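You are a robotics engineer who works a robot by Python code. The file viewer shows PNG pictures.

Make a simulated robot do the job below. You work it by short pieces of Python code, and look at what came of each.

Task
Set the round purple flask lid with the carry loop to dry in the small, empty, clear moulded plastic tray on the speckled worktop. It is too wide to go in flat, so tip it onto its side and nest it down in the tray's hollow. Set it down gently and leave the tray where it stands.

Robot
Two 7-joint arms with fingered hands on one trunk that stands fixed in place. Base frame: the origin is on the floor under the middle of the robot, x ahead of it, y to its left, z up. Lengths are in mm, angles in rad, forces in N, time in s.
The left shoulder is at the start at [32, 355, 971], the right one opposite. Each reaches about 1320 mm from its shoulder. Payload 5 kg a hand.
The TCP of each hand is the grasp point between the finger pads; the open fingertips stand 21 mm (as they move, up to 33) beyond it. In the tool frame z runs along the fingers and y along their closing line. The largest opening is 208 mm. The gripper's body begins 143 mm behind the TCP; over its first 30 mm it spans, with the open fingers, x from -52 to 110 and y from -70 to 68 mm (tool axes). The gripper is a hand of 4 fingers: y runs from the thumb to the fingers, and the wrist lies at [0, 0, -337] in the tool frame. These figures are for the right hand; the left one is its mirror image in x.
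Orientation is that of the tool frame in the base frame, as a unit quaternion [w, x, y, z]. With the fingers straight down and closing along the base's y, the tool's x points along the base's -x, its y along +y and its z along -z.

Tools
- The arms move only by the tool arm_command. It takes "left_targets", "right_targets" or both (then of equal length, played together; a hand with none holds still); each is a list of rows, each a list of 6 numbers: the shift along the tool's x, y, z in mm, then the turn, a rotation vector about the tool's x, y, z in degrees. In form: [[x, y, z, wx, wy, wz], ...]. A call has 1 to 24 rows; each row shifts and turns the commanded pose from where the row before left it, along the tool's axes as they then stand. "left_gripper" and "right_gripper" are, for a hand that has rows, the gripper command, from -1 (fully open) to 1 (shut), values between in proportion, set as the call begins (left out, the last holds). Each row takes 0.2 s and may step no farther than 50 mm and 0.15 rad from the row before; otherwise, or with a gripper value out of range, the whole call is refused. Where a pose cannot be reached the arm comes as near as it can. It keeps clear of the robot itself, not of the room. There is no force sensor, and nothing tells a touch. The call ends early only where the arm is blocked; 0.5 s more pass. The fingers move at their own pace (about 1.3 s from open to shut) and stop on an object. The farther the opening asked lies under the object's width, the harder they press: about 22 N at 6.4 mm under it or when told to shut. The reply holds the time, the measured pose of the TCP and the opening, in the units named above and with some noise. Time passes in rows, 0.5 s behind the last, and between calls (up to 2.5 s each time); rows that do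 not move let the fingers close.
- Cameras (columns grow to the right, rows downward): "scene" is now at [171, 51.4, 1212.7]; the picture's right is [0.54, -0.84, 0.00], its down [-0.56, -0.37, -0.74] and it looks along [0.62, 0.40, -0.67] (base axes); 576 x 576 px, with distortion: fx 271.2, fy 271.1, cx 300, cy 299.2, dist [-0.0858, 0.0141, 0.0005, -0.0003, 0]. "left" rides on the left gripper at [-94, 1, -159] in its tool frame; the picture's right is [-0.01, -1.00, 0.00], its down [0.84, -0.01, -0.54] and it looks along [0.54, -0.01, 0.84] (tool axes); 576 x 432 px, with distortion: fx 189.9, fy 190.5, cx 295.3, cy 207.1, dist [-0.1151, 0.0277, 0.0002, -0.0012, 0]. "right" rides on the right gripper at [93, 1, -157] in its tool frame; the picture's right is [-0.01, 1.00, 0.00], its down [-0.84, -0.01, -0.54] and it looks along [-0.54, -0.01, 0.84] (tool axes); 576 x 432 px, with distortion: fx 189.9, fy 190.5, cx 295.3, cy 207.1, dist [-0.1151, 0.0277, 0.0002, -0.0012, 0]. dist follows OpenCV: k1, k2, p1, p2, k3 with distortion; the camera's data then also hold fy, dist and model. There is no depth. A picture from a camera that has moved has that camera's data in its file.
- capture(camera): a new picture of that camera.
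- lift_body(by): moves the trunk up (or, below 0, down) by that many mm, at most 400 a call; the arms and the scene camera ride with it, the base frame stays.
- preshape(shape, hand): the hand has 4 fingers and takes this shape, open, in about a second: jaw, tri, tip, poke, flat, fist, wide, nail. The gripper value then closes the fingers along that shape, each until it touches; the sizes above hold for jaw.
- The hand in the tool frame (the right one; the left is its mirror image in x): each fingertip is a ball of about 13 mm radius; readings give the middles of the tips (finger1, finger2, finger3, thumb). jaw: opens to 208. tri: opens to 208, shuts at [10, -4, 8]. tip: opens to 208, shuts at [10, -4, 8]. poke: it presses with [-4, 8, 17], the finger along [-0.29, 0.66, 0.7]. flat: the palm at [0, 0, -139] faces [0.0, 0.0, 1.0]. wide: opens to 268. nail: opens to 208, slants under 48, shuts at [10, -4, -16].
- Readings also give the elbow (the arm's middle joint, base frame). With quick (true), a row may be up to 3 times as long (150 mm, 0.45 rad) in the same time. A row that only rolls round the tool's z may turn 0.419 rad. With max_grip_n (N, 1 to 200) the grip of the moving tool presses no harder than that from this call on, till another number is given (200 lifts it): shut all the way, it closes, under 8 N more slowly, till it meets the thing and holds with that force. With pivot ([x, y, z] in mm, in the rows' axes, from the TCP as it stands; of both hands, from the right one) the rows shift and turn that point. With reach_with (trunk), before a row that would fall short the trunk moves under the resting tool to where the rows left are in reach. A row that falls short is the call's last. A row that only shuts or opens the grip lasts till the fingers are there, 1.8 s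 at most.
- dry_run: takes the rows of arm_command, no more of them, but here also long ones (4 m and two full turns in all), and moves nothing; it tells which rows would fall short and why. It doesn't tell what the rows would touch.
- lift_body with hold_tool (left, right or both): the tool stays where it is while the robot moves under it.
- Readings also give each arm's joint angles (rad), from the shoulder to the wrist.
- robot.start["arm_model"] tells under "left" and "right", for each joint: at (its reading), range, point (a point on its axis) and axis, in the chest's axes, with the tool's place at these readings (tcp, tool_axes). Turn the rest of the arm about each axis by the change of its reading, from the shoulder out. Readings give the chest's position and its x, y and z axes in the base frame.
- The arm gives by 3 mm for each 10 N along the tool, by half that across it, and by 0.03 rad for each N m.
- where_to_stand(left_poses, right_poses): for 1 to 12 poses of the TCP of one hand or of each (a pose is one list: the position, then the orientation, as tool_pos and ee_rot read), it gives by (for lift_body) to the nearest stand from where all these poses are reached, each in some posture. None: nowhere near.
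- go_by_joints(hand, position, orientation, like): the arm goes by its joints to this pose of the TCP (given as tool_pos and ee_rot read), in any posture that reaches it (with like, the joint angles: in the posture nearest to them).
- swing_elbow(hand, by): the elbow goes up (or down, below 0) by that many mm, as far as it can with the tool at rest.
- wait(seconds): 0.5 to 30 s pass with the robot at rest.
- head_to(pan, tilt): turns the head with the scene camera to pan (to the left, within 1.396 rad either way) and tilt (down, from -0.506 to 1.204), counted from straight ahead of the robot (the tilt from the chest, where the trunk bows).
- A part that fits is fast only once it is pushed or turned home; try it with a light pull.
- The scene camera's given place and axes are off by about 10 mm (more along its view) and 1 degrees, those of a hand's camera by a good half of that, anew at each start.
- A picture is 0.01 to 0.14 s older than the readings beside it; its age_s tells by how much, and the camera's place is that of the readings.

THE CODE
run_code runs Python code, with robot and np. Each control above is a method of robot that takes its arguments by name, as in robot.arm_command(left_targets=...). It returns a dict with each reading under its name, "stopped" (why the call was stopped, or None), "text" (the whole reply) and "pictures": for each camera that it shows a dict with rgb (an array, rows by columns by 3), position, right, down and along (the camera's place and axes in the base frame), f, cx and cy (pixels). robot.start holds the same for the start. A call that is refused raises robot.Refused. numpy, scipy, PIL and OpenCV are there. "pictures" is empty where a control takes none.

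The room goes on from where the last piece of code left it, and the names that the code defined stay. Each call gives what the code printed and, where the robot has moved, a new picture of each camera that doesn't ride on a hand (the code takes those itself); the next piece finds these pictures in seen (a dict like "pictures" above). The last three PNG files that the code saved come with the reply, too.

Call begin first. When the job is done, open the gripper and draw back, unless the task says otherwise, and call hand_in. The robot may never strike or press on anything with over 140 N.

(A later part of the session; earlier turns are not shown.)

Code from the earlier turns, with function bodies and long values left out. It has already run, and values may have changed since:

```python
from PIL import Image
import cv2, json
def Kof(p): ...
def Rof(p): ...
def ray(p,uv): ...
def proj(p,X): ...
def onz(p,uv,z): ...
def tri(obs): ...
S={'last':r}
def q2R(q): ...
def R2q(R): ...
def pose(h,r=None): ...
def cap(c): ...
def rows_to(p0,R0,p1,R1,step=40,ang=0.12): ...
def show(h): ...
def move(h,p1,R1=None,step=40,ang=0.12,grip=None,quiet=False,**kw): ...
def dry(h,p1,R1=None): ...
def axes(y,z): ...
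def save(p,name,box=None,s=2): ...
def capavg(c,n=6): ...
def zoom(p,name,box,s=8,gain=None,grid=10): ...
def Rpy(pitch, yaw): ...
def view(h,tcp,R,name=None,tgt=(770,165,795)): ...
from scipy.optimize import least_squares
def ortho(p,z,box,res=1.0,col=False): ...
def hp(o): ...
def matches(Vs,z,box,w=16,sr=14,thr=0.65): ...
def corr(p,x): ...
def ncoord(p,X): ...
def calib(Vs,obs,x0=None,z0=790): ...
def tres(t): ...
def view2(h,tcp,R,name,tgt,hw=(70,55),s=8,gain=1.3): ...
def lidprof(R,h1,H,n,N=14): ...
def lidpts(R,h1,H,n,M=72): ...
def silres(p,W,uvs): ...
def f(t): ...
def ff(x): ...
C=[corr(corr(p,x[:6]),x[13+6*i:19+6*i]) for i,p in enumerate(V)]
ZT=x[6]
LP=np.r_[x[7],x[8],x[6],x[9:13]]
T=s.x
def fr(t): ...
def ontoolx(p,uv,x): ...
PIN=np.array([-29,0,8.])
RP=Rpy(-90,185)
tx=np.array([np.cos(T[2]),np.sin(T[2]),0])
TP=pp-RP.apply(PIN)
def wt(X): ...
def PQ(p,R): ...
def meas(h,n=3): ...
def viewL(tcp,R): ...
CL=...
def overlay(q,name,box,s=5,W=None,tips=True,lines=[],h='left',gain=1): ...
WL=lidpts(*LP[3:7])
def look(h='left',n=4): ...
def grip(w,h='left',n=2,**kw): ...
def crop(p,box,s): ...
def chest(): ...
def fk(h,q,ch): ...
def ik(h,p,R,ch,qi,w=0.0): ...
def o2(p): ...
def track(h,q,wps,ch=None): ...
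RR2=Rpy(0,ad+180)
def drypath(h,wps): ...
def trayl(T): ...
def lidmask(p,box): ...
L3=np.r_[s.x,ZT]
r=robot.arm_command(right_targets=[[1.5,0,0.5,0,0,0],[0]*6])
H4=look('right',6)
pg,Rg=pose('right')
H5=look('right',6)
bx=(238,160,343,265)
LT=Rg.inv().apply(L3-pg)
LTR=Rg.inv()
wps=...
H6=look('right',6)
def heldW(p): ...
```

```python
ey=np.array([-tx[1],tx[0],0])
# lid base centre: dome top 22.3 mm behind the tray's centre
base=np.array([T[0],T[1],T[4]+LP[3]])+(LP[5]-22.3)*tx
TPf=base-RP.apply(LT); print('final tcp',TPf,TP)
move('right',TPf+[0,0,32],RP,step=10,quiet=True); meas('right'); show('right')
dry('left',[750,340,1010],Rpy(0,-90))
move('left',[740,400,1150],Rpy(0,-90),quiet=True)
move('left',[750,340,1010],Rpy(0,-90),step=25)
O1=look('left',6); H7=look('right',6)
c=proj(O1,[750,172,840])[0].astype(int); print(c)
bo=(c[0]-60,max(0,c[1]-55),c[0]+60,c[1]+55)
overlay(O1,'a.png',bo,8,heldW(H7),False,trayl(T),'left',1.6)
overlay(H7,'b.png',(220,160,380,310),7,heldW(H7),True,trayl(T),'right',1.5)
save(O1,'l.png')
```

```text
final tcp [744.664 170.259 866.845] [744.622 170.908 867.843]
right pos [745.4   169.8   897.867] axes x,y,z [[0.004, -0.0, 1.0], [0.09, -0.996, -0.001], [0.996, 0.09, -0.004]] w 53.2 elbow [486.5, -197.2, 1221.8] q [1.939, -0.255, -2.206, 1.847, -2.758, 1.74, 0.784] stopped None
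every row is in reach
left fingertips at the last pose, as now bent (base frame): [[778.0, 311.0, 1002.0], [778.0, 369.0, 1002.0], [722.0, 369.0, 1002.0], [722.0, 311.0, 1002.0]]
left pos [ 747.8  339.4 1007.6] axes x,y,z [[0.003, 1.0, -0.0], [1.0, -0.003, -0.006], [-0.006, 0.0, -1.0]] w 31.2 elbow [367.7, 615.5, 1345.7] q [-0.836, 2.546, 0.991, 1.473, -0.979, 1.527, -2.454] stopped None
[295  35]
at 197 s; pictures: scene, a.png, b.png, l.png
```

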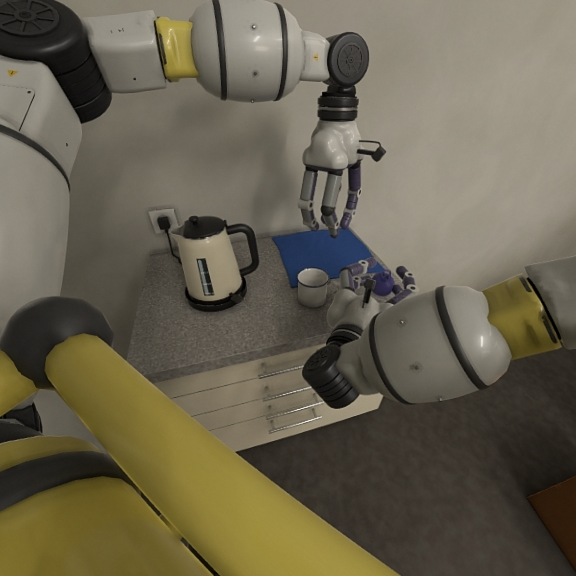

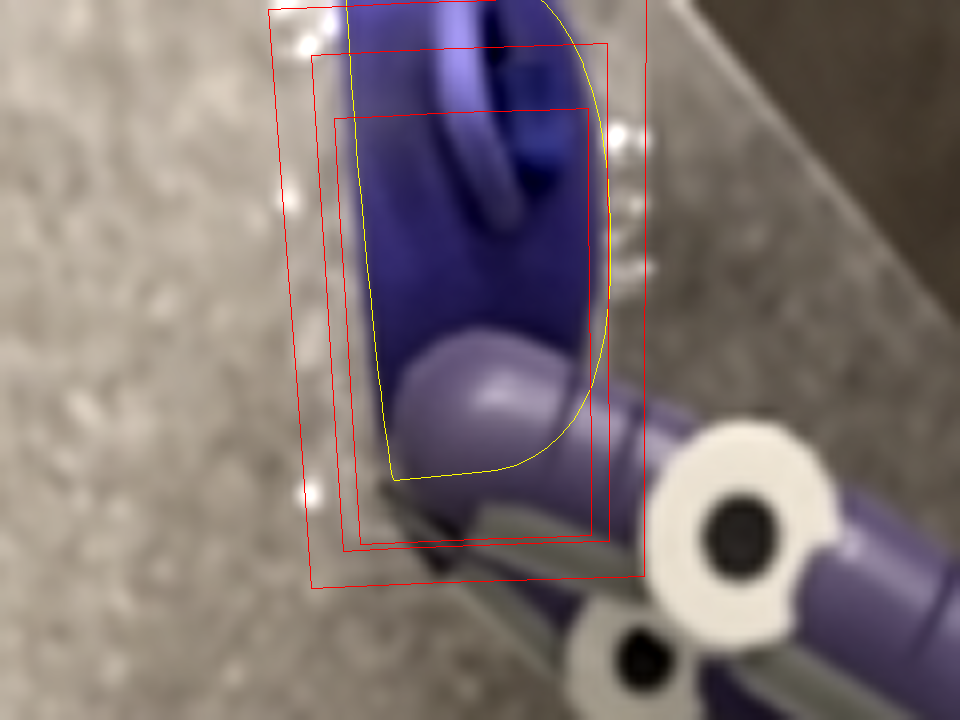

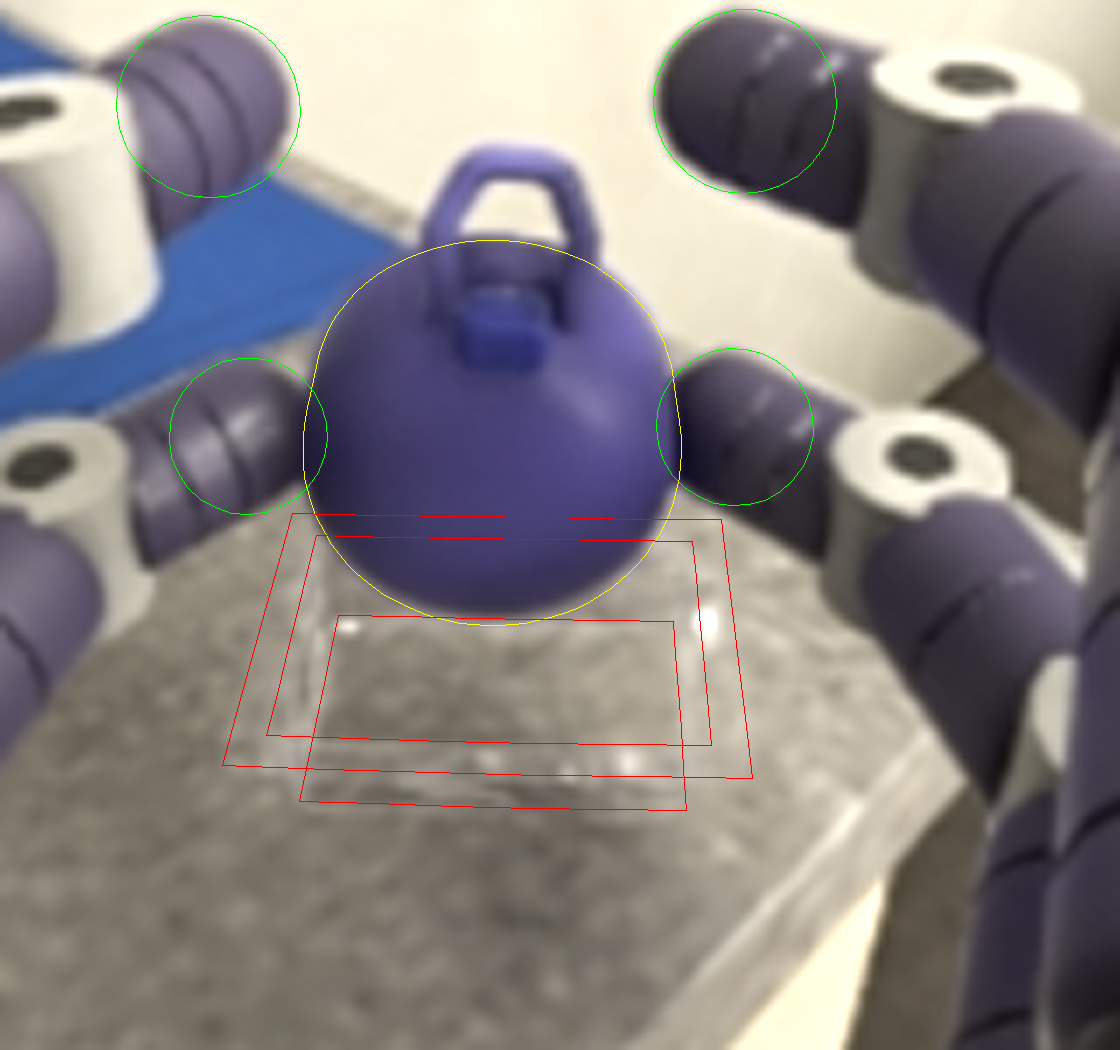

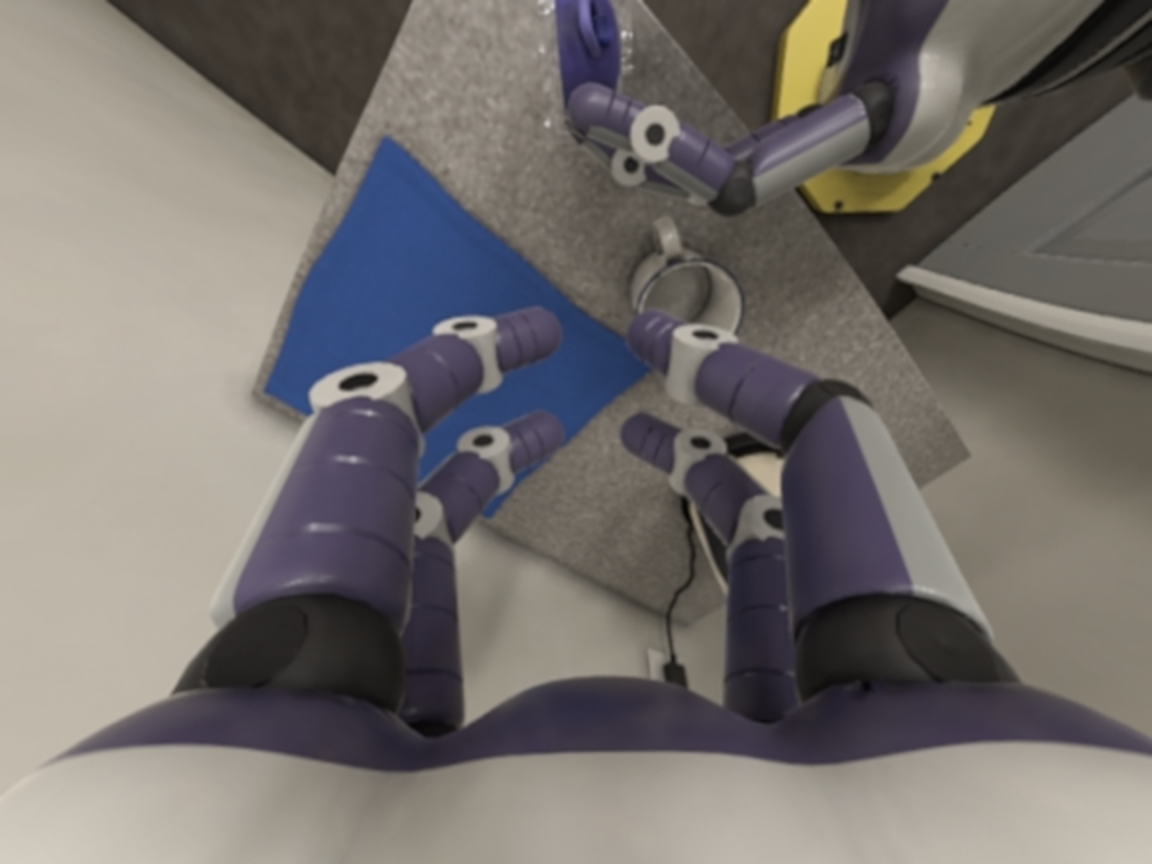

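```python
move('right',TPf+[0,0,18],RP,step=5,quiet=True); meas('right'); show('right')
move('right',TPf+[0,0,8],RP,step=3,quiet=True); meas('right'); show('right')
move('left',[745,300,1005],Rpy(5,-90),step=20)
def both(na='a.png',nb='b.png'):
    O=look('left',6); H=look('right',6)
    c=proj(O,[750,172,830])[0].astype(int)
    bo=(c[0]-55,max(0,c[1]-60),c[0]+55,c[1]+55)
    overlay(O,na,bo,5.5,heldW(H),False,trayl(T),'left',1.6); A=np.array(Image.open(na))
    overlay(O,na,bo,5.5,None,False,[],'left',1.6); Image.fromarray(np.hstack([A,np.array(Image.open(na))])).save(na)
    overlay(H,nb,(230,165,350,290),5.5,heldW(H),True,trayl(T),'right',1.6); A=np.array(Image.open(nb))
    overlay(H,nb,(230,165,350,290),5.5,None,False,[],'right',1.6); Image.fromarray(np.hstack([A,np.array(Image.open(nb))])).save(nb)
    return O,H
O2,H8=both(); show('right')
```

```text
right pos [745.    169.433 885.467] axes x,y,z [[0.003, -0.001, 1.0], [0.09, -0.996, -0.001], [0.996, 0.09, -0.003]] w 53.2 elbow [491.9, -201.3, 1201.5] q [1.902, -0.248, -2.204, 1.838, -2.789, 1.752, 0.768] stopped None
right pos [745.2   170.367 875.167] axes x,y,z [[-0.003, 0.006, 1.0], [0.089, -0.996, 0.006], [0.996, 0.089, 0.003]] w 53.2 elbow [494.6, -196.7, 1193.5] q [1.888, -0.26, -2.22, 1.826, -2.798, 1.758, 0.771] stopped None
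left pos [ 746.8  299.5 1006.4] axes x,y,z [[0.001, 0.997, -0.082], [1.0, -0.001, 0.0], [-0.0, -0.082, -0.997]] w 31.2 elbow [372.6, 612.7, 1335.9] q [-0.86, 2.545, 1.033, 1.487, -0.942, 1.48, -2.423] stopped None
right pos [745.267 170.2   875.2  ] axes x,y,z [[-0.003, 0.006, 1.0], [0.09, -0.996, 0.007], [0.996, 0.09, 0.003]] w 53.2 elbow [492.2, -194.1, 1197.4] q [1.885, -0.26, -2.222, 1.826, -2.8, 1.759, 0.773] stopped None
at 206 s; pictures: scene, a.png, b.png
```

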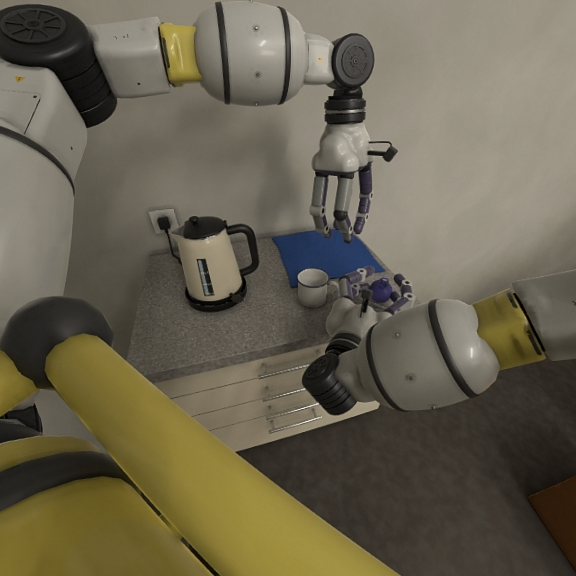

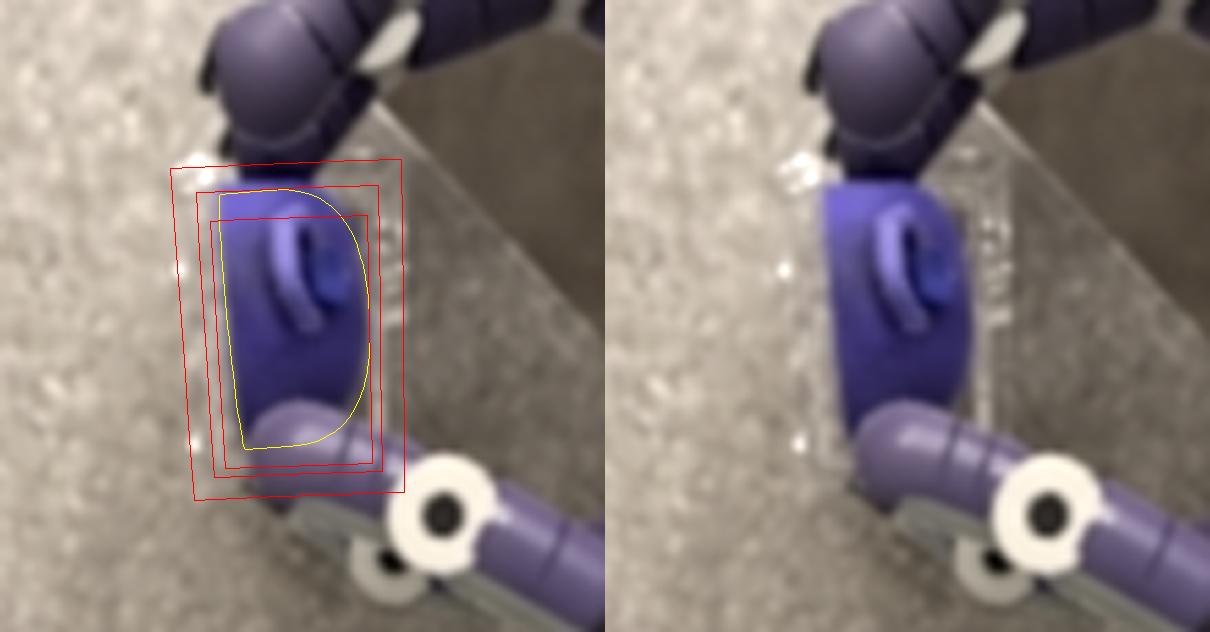

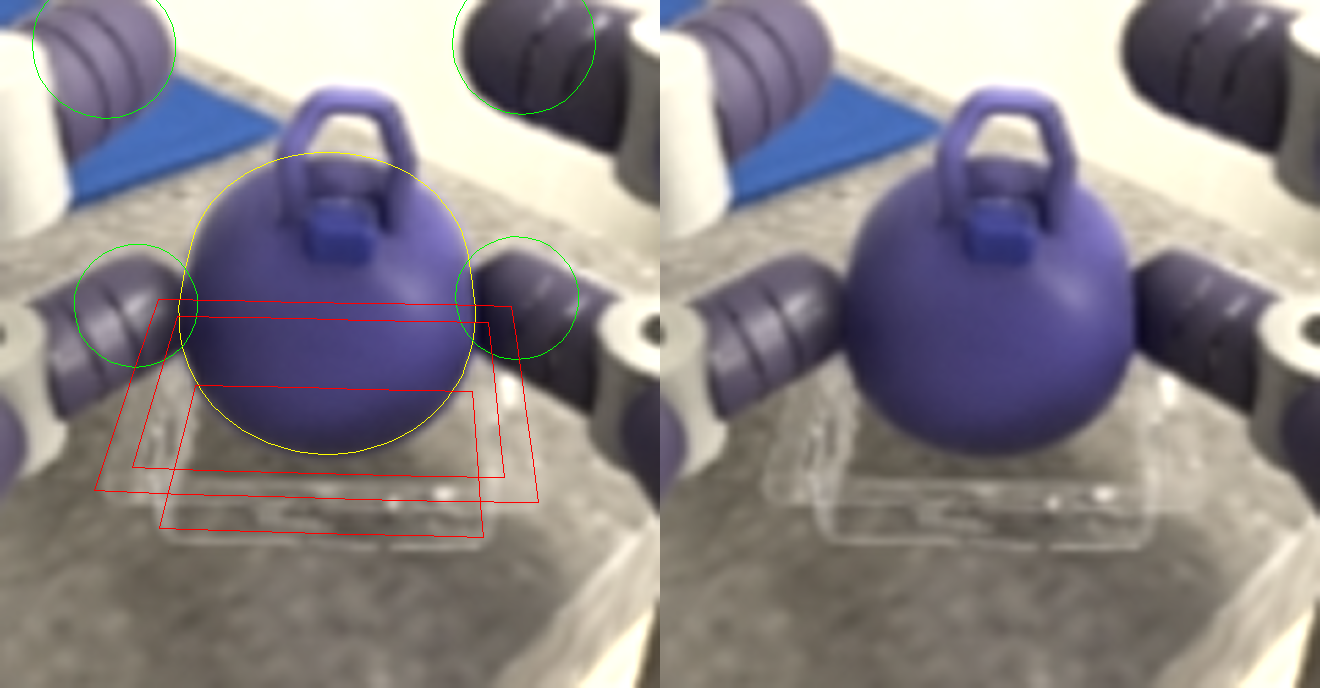

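```python
def rel(rows,h='right',**kw):
    r=robot.arm_command(**{h+'_targets':rows},**kw); S['last']=r
    if r['stopped']: print(r['text'])
    p,R=meas(h,2); print(p,S['last'][h+'_fingertips'][1:3],S['last'][h+'_joint angles'])
def shift(a,b,box):
    A=a['f32'][box[1]:box[3],box[0]:box[2]];B=b['f32'][box[1]:box[3],box[0]:box[2]]
    g=lambda X:np.ascontiguousarray(((X[...,2]-X[...,1])/(X.sum(2)+30)).astype(np.float32))
    w=np.eye(2,3,dtype=np.float32)
    cc,w=cv2.findTransformECC(g(A),g(B),w,cv2.MOTION_TRANSLATION,(3,100,1e-6),None,3); return w[:,2]
print(robot.dry_run(right_targets=[[-3,0,0,0,0,0]]*4)['text'])
lb=(272,175,312,225)
rel([[-1.5,0,0,0,0,0]]*3); Ha=look('right',4); print(shift(H8,Ha,lb))
rel([[-1,0,0,0,0,0]]*2); Hb=look('right',4); print(shift(H8,Hb,lb))
rel([[-0.8,0,0,0,0,0]]*2); O3,H9=both(); print(shift(H8,H9,lb)); show('right')
```

```text
every row is in reach
right fingertips at the last pose, as now bent (base frame): [[756.0, 133.0, 892.0], [757.0, 131.0, 834.0], [750.0, 211.0, 834.0], [750.0, 210.0, 892.0]]
[745.7 170.2 869.5] [[-28.7, 40.3, 8.4], [-29.1, -40.4, 7.8]] [1.88, -0.264, -2.227, 1.822, -2.801, 1.759, 0.777]
[ 0.097 -0.513]
[746.15 170.85 867.95] [[-28.7, 40.3, 8.4], [-29.1, -40.4, 7.8]] [1.876, -0.265, -2.231, 1.82, -2.803, 1.761, 0.778]
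[ 0.19  -0.747]
[744.3  168.95 866.6 ] [[-28.7, 40.3, 8.4], [-29.1, -40.4, 7.8]] [1.841, -0.251, -2.218, 1.812, -2.84, 1.778, 0.756]
[ 0.171 -0.697]
right pos [744.3 168.9 866.6] axes x,y,z [[-0.007, 0.003, 1.0], [0.086, -0.996, 0.004], [0.996, 0.086, 0.007]] w 53.2 elbow [498.4, -198.7, 1179.2] q [1.841, -0.251, -2.218, 1.812, -2.84, 1.778, 0.756] stopped None
at 218 s; pictures: scene, a.png, b.png
```

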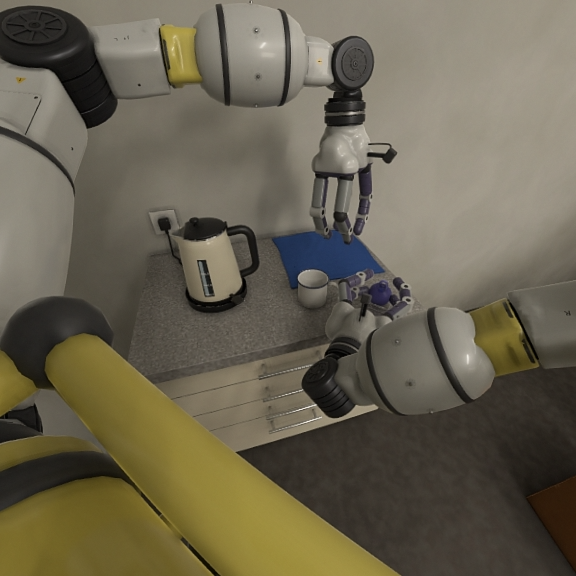

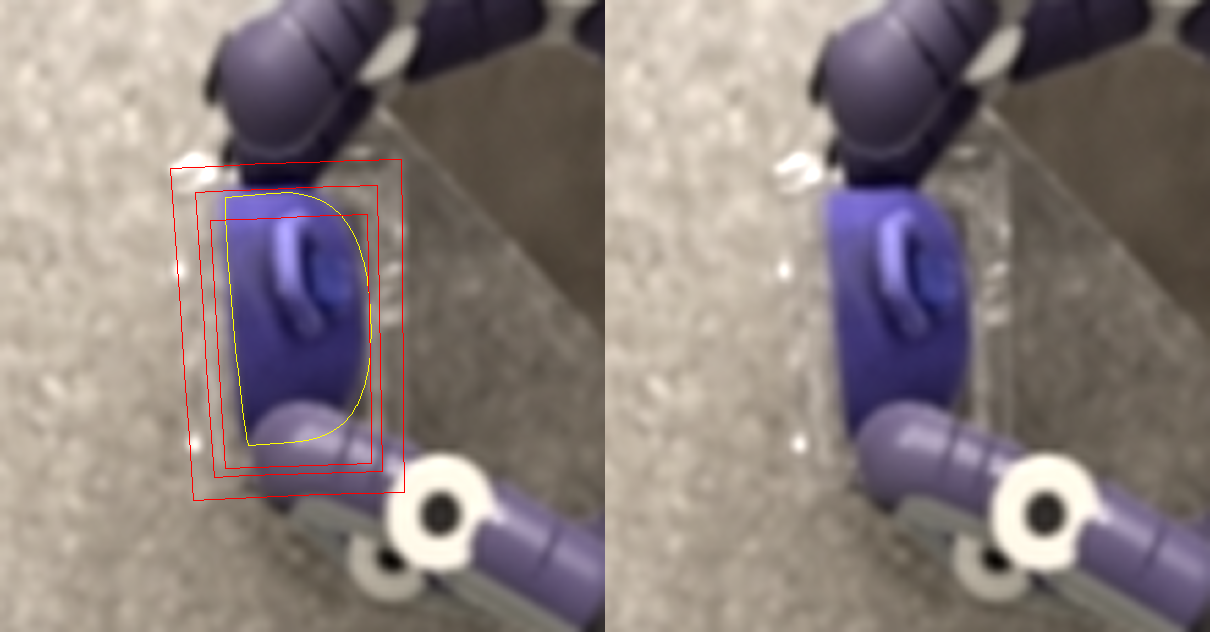

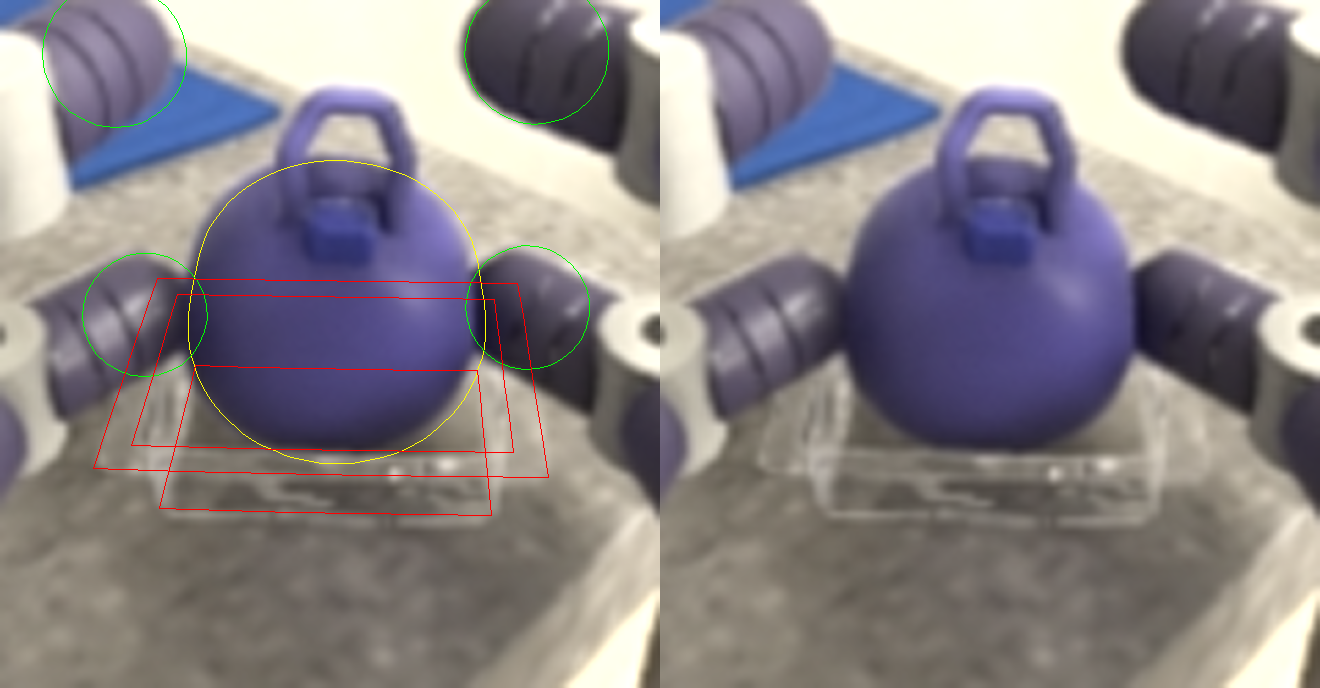

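```python
def shg(a,b,box):
    g=lambda p:np.ascontiguousarray(p['f32'][box[1]:box[3],box[0]:box[2]].mean(2).astype(np.float32))
    w=np.eye(2,3,dtype=np.float32)
    cc,w=cv2.findTransformECC(g(a),g(b),w,cv2.MOTION_TRANSLATION,(3,100,1e-6),None,1); return w[:,2].round(2)
BL=(283,177,303,190); BT=(255,243,330,266); BW=(255,268,330,300); BF=(310,160,345,190)
for a,b in [(H8,Ha),(Ha,Hb),(Hb,H9)]: print('loop',shg(a,b,BL),'finger',shg(a,b,BF),'tray',shg(a,b,BT),'top',shg(a,b,BW))
prev=H9
for k in range(2):
    rel([[-0.8,0,0,0,0,0]]); Hn=look('right',6)
    print('loop',shg(H9,Hn,BL),'finger',shg(H9,Hn,BF),'tray',shg(prev,Hn,BT),'top',shg(prev,Hn,BW)); prev=Hn
    if shg(H9,Hn,BL)[1]<-0.15: break
```

```text
loop [-0.17  0.13] finger [-0.01 -0.01] tray [ 0.08 -2.46] top [ 0.12 -2.09]
loop [-0.02  0.04] finger [-0.01 -0.01] tray [ 0.16 -1.45] top [ 0.18 -1.23]
loop [-0.01 -0.01] finger [0.01 0.02] tray [ 0.15 -0.98] top [ 0.6  -0.89]
[744.3 168.9 866.1] [[-28.7, 40.3, 8.4], [-29.1, -40.4, 7.8]] [1.84, -0.253, -2.22, 1.812, -2.84, 1.778, 0.756]
loop [ 0.06 -0.09] finger [-0. -0.] tray [ 0.01 -0.39] top [ 0.04 -0.28]
[744.4 168.8 866. ] [[-28.7, 40.3, 8.4], [-29.1, -40.4, 7.8]] [1.84, -0.253, -2.22, 1.812, -2.841, 1.778, 0.756]
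loop [ 0.1 -0.2] finger [-0. -0.] tray [-0.03 -0.01] top [-0.02  0.04]
at 223 s; pictures: scene
```

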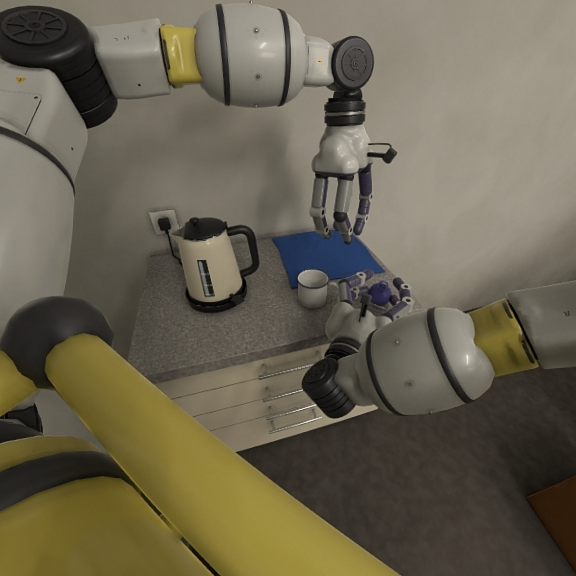

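```python
rel([[0.5,0,0,0,0,0]])
grip(58,'right'); grip(64,'right'); grip(70,'right',3); grip(77,'right',3)
S['last']=robot.wait(seconds=1.5)
O4,H10=both(); show('right')
```

```text
[744.3 168.8 866. ] [[-28.7, 40.3, 8.4], [-29.1, -40.4, 7.8]] [1.84, -0.253, -2.22, 1.812, -2.841, 1.778, 0.756]
ask 58 w 57.7 [[28.9, 41.5, 8.0], [-28.7, 40.3, 8.4], [-29.1, -40.4, 7.8], [29.1, -41.7, 7.3]] [744.5, 168.8, 866.0] None
ask 64 w 63.1 [[28.7, 45.2, 8.2], [-29.2, 41.5, 6.5], [-29.6, -41.8, 7.3], [29.0, -44.5, 7.5]] [744.7, 168.8, 866.0] None
ask 70 w 67.7 [[28.9, 47.7, 7.6], [-29.2, 41.5, 6.5], [-29.6, -41.8, 7.3], [29.6, -48.3, 8.1]] [744.6, 168.9, 866.0] None
ask 77 w 76.9 [[28.6, 51.1, 8.5], [-29.7, 50.0, 8.0], [-28.7, -50.4, 8.3], [28.6, -51.4, 7.1]] [744.2, 170.0, 865.8] None
right pos [744.3 170.  865.9] axes x,y,z [[-0.01, 0.003, 1.0], [0.084, -0.996, 0.004], [0.996, 0.084, 0.01]] w 76.9 elbow [500.4, -202.4, 1176.8] q [1.84, -0.253, -2.22, 1.812, -2.84, 1.778, 0.756] stopped None
at 234 s; pictures: scene, a.png, b.png
```

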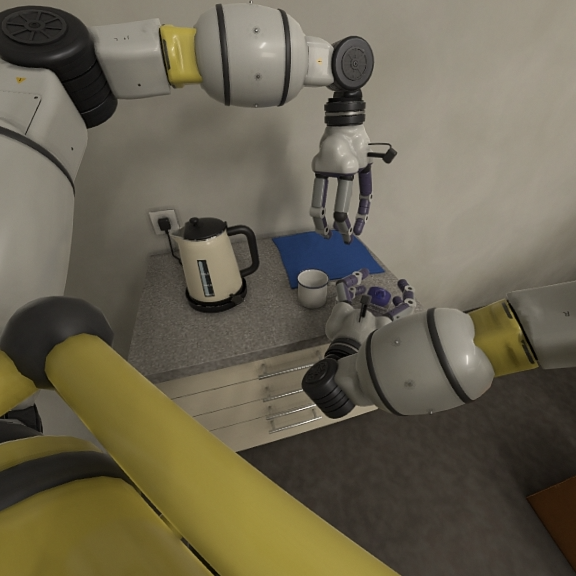

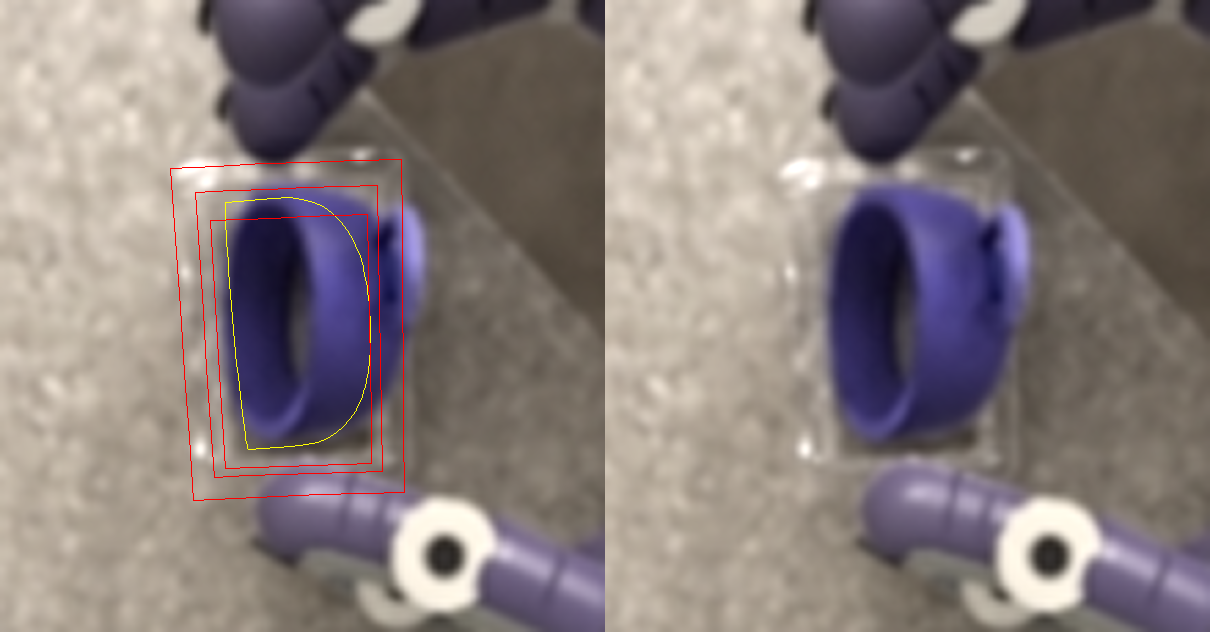

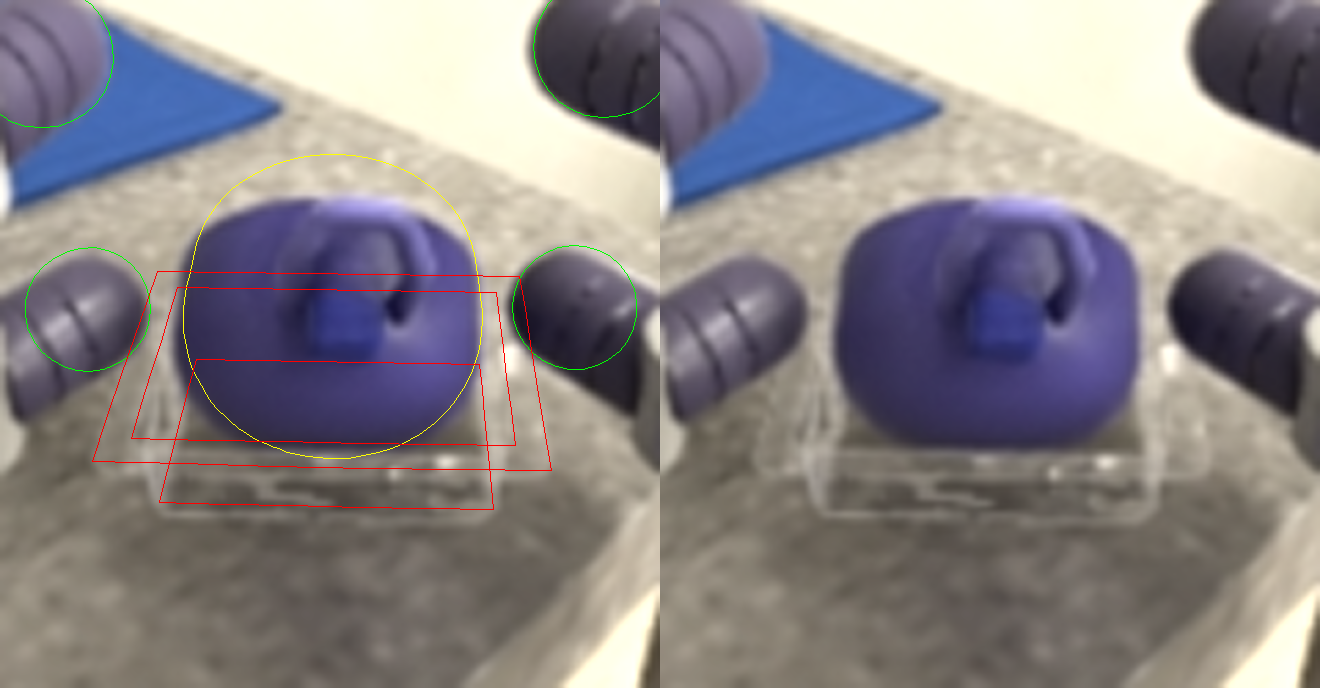

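```python
c=proj(O4,[750,172,830])[0].astype(int)
zoom(O4,'a.png',(c[0]-40,c[1]-45,c[0]+45,c[1]+45),11,1.5,grid=5)
zoom(H10,'b.png',(240,185,340,270),11,1.5,grid=5)
```

```text
at 234 s; pictures: a.png, b.png
```

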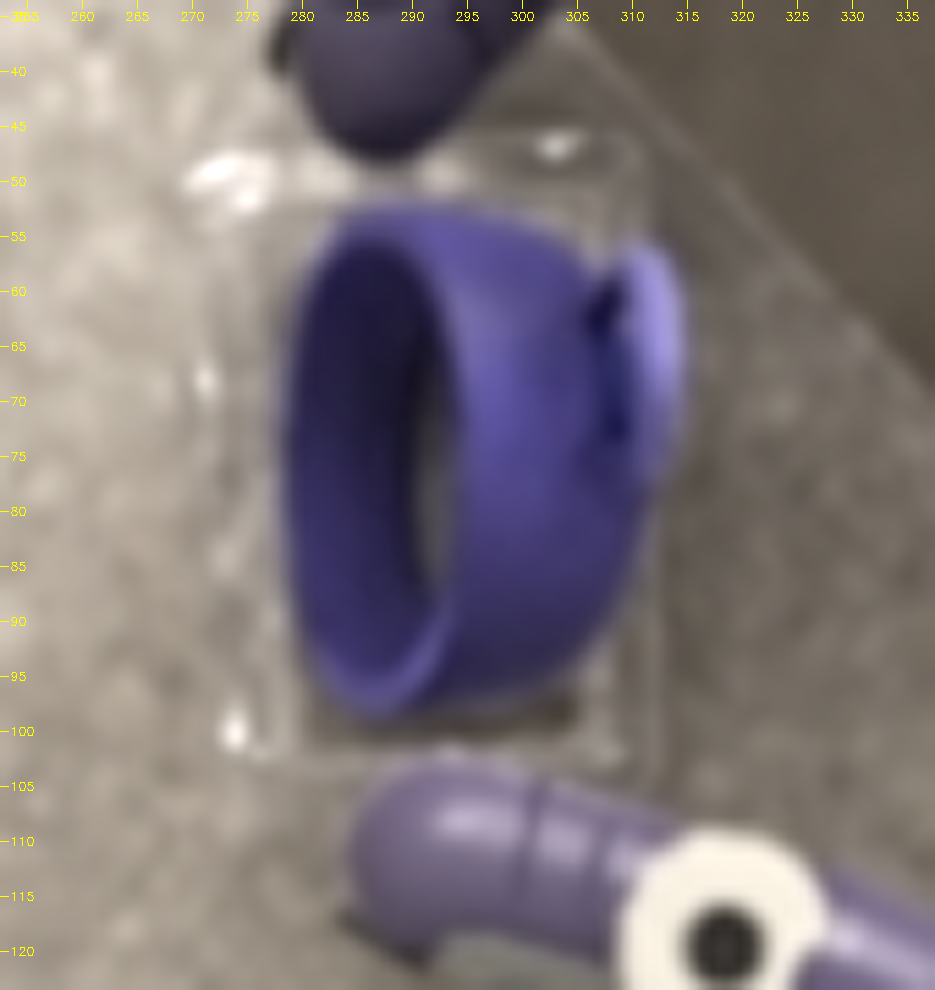

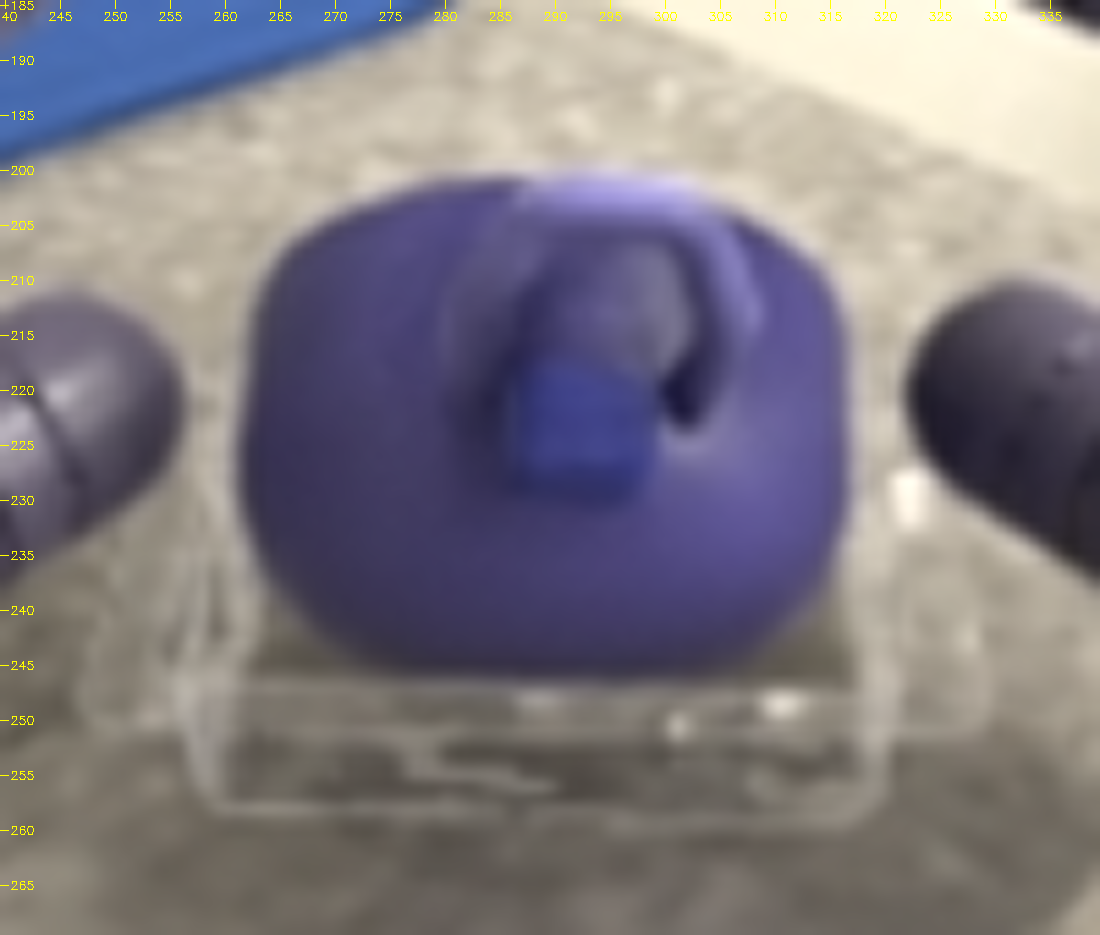

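```python
def register(p,box=(600,900,40,330),refs=None,w=11):
    refs=refs or [C[0],C[4],C[1],C[3],CL[1]]
    allv=[p]+refs; Mm=[]
    for rv in refs: Mm+=[(a,b) for i,j,a,b in matches([p,rv],ZT,box,w=w,sr=7,thr=0.6)]
    A=np.array([ncoord(p,a) for a,b in Mm]);B=np.array([b for a,b in Mm])
    def f(x):
        q=corr(p,x); c=(B-q['position'])@Rof(q).T; e=((c/c[:,2:]-A)[:,:2]*190).ravel()/0.5
        e=np.sign(e)*np.sqrt(2*np.log1p(e*e/2))
        return np.r_[e,x/[1,1,1,.25,.25,.25]]
    s=least_squares(f,np.zeros(6)); print('reg',len(Mm),s.x,s.fun.std().round(2)); return corr(p,s.x)
O4r=register(O4); H10r=register(H10)
sO=[(289,52),(283,54.5),(279.7,62),(278.2,73),(279,85),(281.5,94),(286,98.5),(294,97.5),(302,95.5),(307.5,89),(310.5,81),(298,53),(304,56)]
sH=[(283,200.5),(273,203),(265,208),(262.3,216),(261.2,227),(263,236),(268,242),(276,245.7),(290,246),(304,245.3),(311,241),(315.5,234),(316.8,224),(316.3,213),(312,207.5)]
def lidR(tilt,yaw):
    # lid frame z = dome direction; yaw 0, tilt 0 -> dome to -x ; tilt>0 dome down ; lid x = up-ish
    z=np.array([-np.cos(tilt)*np.cos(yaw),-np.cos(tilt)*np.sin(yaw),-np.sin(tilt)]); y=np.array([-np.sin(yaw),np.cos(yaw),0])
    return axes(y,z)
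def fitlid(obs,t0):
    def f(t):
        W=lidR(t[3],t[4]).apply(WL-[0,0,17])+t[:3]
        return np.concatenate([silres(p,W,sl) for p,sl in obs])
    s=least_squares(f,t0,loss='soft_l1',f_scale=0.5,x_scale=[1,1,1,.03,.03],diff_step=1e-5*np.array([1,1,1,1e2,1e2]))
    t=s.x; W=lidR(t[3],t[4]).apply(WL-[0,0,17])+t[:3]
    print('centre(h17)',t[:3],'tilt',np.degrees(t[3]),'yaw',np.degrees(t[4]),'lowest',W[:,2].min(),'res',s.fun.round(1)); return t,W
tL,W=fitlid([(O4r,sO),(H10r,sH)],[745,170,832,0.4,0.08])
print(lidR(tL[3],tL[4]).as_matrix().T)
# tray now, from the right camera
def traynow(obs,free_z=False):
    def f(t):
        ex=np.array([np.cos(t[2]),np.sin(t[2])]);ey=np.array([-np.sin(t[2]),np.cos(t[2])]); hw={'F':T[5:7],'I':T[7:9],'B':T[9:11]}; e=[]
        for p,d in obs:
            for k,uvs in d.items():
                for uv in uvs:
                    X=onz(p,uv,T[4] if k[0]=='B' else T[3])[:2]-t[:2]; h=hw[k[0]]
                    e.append({'n':-X@ex-h[0],'f':X@ex-h[0],'p':X@ey-h[1],'m':-X@ey-h[1]}[k[1]])
        return np.array(e)
    s=least_squares(f,T[:3],loss='soft_l1',f_scale=.5); print('tray',s.x[:2],np.degrees(s.x[2]),s.fun.round(1)); return np.r_[s.x,T[3:]]
T2=traynow([(H10r,{'In':[(265,246.3),(315,247.5)],'Fn':[(265,251),(320,251.5)],'Bn':[(262,258),(312,259.7)],'Fp':[(247,246)],'Fm':[(329.5,246)]}),(O4r,{'Ip':[(285,102.3),(305,102)],'In':[(308,95)],'Fn':[(312.5,90),(311.5,55)],'Fm':[(300,45.8)]})])
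c=proj(O4r,[750,172,830])[0].astype(int)
overlay(O4r,'a.png',(c[0]-40,c[1]-45,c[0]+45,c[1]+45),9,W,False,trayl(T2),'left',1.5)
overlay(H10r,'b.png',(240,185,340,270),9,W,False,trayl(T2),'right',1.5)
```

```text
reg 229 [ 0.099  1.458 -0.512  0.284  0.062  0.002] 0.27
reg 96 [ 0.259 -0.813  0.185 -0.182  0.042 -0.027] 0.48
centre(h17) [746.798 171.032 831.836] tilt 26.307746766401536 yaw 2.691624571300173 lowest 801.6879833428305 res [ 0.1 -0.4 -0.4 -0.4 -0.4 -0.2  0.3 -0.6 -0.4 -0.6 -0.3  0.2  0.1 -0.1 -0.5 -0.5 -0.1 -0.1  0.3  0.1 -0.7 -2.9 -0.8 -0.4 -0.2 -0.1 -0.1 -0.5]
[[-0.443 -0.021  0.896]
 [-0.047  0.999 -0.   ]
 [-0.895 -0.042 -0.443]]
tray [752.954 171.061] 2.6718791591370357 [-0.5 -0.2 -0.2 -1.1 -0.1  0.8  1.   0.2 -0.8 -0.2  0.5  1.3 -0.  -0.5]
at 234 s; pictures: a.png, b.png
```

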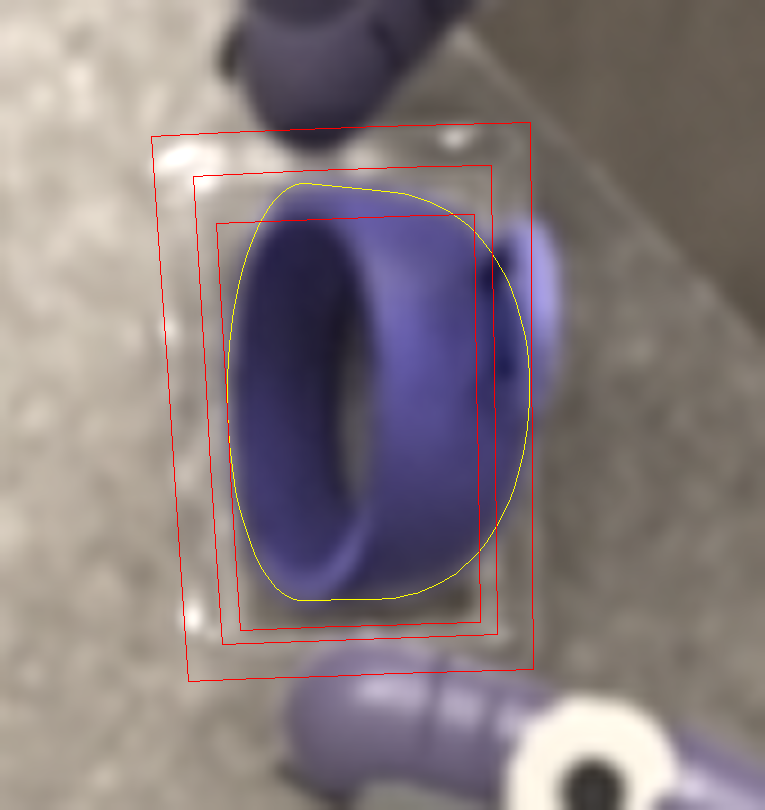

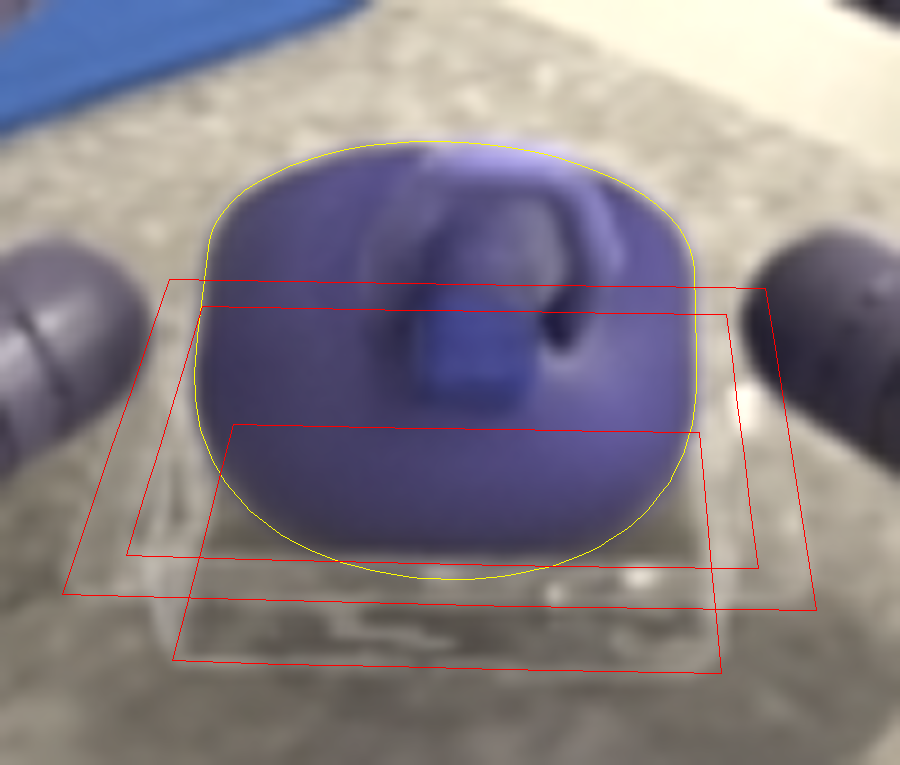

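```python
RLid=lidR(tL[3],tL[4])
pin=tL[:3]+RLid.apply([5,0,-2]); print('pinch',pin)
pc,Rc_=meas('right'); print('now',pc+Rc_.apply(PIN))
ex2=np.array([np.cos(T2[2]),np.sin(T2[2]),0]);ey2=np.array([-ex2[1],ex2[0],0])
WD=lidpts(*LP[3:7],M=180)
rr,hh=lidprof(*LP[3:7],N=60); a_=np.linspace(0,2*np.pi,240,endpoint=False)
rr=np.r_[np.full(6,rr[0]),rr]; hh=np.r_[np.linspace(0,12,6),hh]
WD=np.stack([np.outer(rr,np.cos(a_)).ravel(),np.outer(rr,np.sin(a_)).ravel(),np.repeat(hh,240)],1)
def gaps(W,TT):
    ex=np.array([np.cos(TT[2]),np.sin(TT[2]),0]);ey=np.array([-ex[1],ex[0],0])
    m=W[:,2]<TT[3]; w=W[m]; f=(w[:,2]-TT[4])/(TT[3]-TT[4]); d=w-[TT[0],TT[1],0]
    hx=TT[9]+f*(TT[7]-TT[9]);hy=TT[10]+f*(TT[8]-TT[10])
    return np.round([(hx+d@ex).min(),(hx-d@ex).min(),(hy+d@ey).min(),(hy-d@ey).min(),W[:,2].min()-TT[4]],1)
for t in np.linspace(0,1,6):
    Wt=lidR(tL[3]*(1-t),tL[4]).apply(WD-[5,0,15])+pin+[0,0,3 if t>0 else 0]+ex2*(6.5*t)
    print(round(t,1),'near,far,-y,+y,floor',gaps(Wt,T2))
```

```text
pinch [746.375 171.012 837.205]
now [752.535 170.59  836.972]
0.0 near,far,-y,+y,floor [1.9 1.7 9.  8.5 0.7]
0.2 near,far,-y,+y,floor [ 3.8  3.  10.2  9.7  3.2]
0.4 near,far,-y,+y,floor [ 4.1  4.3 10.1  9.6  2.8]
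0.6 near,far,-y,+y,floor [ 4.3  5.7 10.1  9.5  2.6]
0.8 near,far,-y,+y,floor [ 4.4  7.4 10.1  9.5  2.5]
1.0 near,far,-y,+y,floor [ 4.5  9.3 10.1  9.6  2.4]
at 235 s; pictures: scene
```

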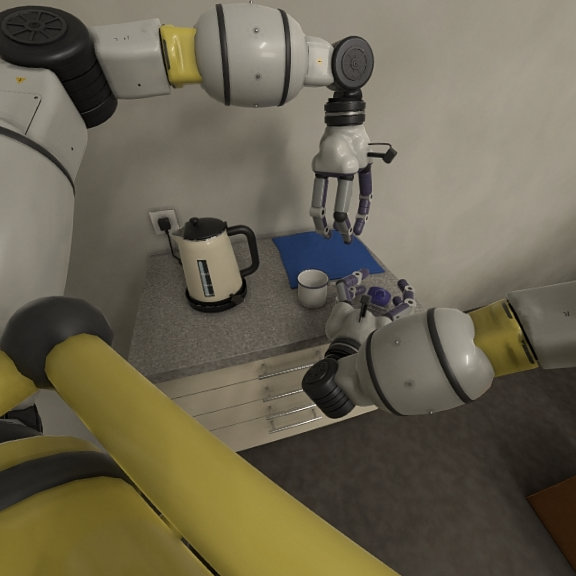

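```python
rows=[[0.25,0,-2,0,0,0]]*3
print(robot.dry_run(right_targets=rows)['text'])
rel(rows); pc,Rc_=pose('right'); print(pc+Rc_.apply(PIN))
grip(70,'right'); grip(65,'right'); grip(60,'right'); grip(56,'right'); grip(52,'right',3)
O5=look('left',6); H11=look('right',6); show('right')
print('lid in left view',shg(O4,O5,(277,54,312,96)))
c=proj(O5,[750,172,830])[0].astype(int)
zoom(O5,'a.png',(255,30,340,125),9,1.5,grid=5)
zoom(H11,'b.png',(240,180,340,270),9,1.5,grid=5)
```

```text
every row is in reach
right fingertips at the last pose, as now bent (base frame): [[752.0, 120.0, 895.0], [752.0, 120.0, 837.0], [743.0, 221.0, 837.0], [743.0, 221.0, 895.0]]
[739.5  169.2  866.95] [[-29.8, 51.0, 7.7], [-29.0, -51.5, 7.7]] [1.84, -0.255, -2.217, 1.822, -2.838, 1.791, 0.757]
[747.718 169.83  838.018]
ask 70 w 69.2 [[29.0, 47.5, 8.2], [-28.8, 48.4, 7.6], [-29.4, -47.8, 8.3], [29.6, -48.2, 9.6]] [739.5, 169.2, 867.0] None
ask 65 w 64.1 [[28.7, 45.0, 8.6], [-29.4, 44.2, 7.8], [-28.7, -45.3, 8.0], [28.2, -45.1, 8.9]] [739.5, 169.2, 867.0] None
ask 60 w 59.5 [[28.9, 41.8, 8.0], [-29.2, 43.1, 7.5], [-29.0, -43.2, 8.2], [29.4, -42.1, 8.5]] [739.5, 169.2, 867.0] None
ask 56 w 57.0 [[29.1, 40.0, 8.5], [-29.3, 41.6, 9.1], [-29.8, -42.4, 9.2], [29.2, -40.3, 7.9]] [739.4, 169.2, 867.0] None
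ask 52 w 52.7 [[28.9, 39.5, 9.0], [-29.3, 41.6, 9.1], [-28.6, -42.4, 9.9], [29.3, -38.4, 8.3]] [739.4, 169.2, 867.0] None
right pos [739.5 169.2 867. ] axes x,y,z [[-0.009, 0.003, 1.0], [0.086, -0.996, 0.004], [0.996, 0.086, 0.009]] w 52.7 elbow [496.6, -198.5, 1175.3] q [1.84, -0.255, -2.217, 1.822, -2.838, 1.789, 0.757] stopped None
lid in left view [-0.51 -1.28]
at 245 s; pictures: scene, a.png, b.png
```

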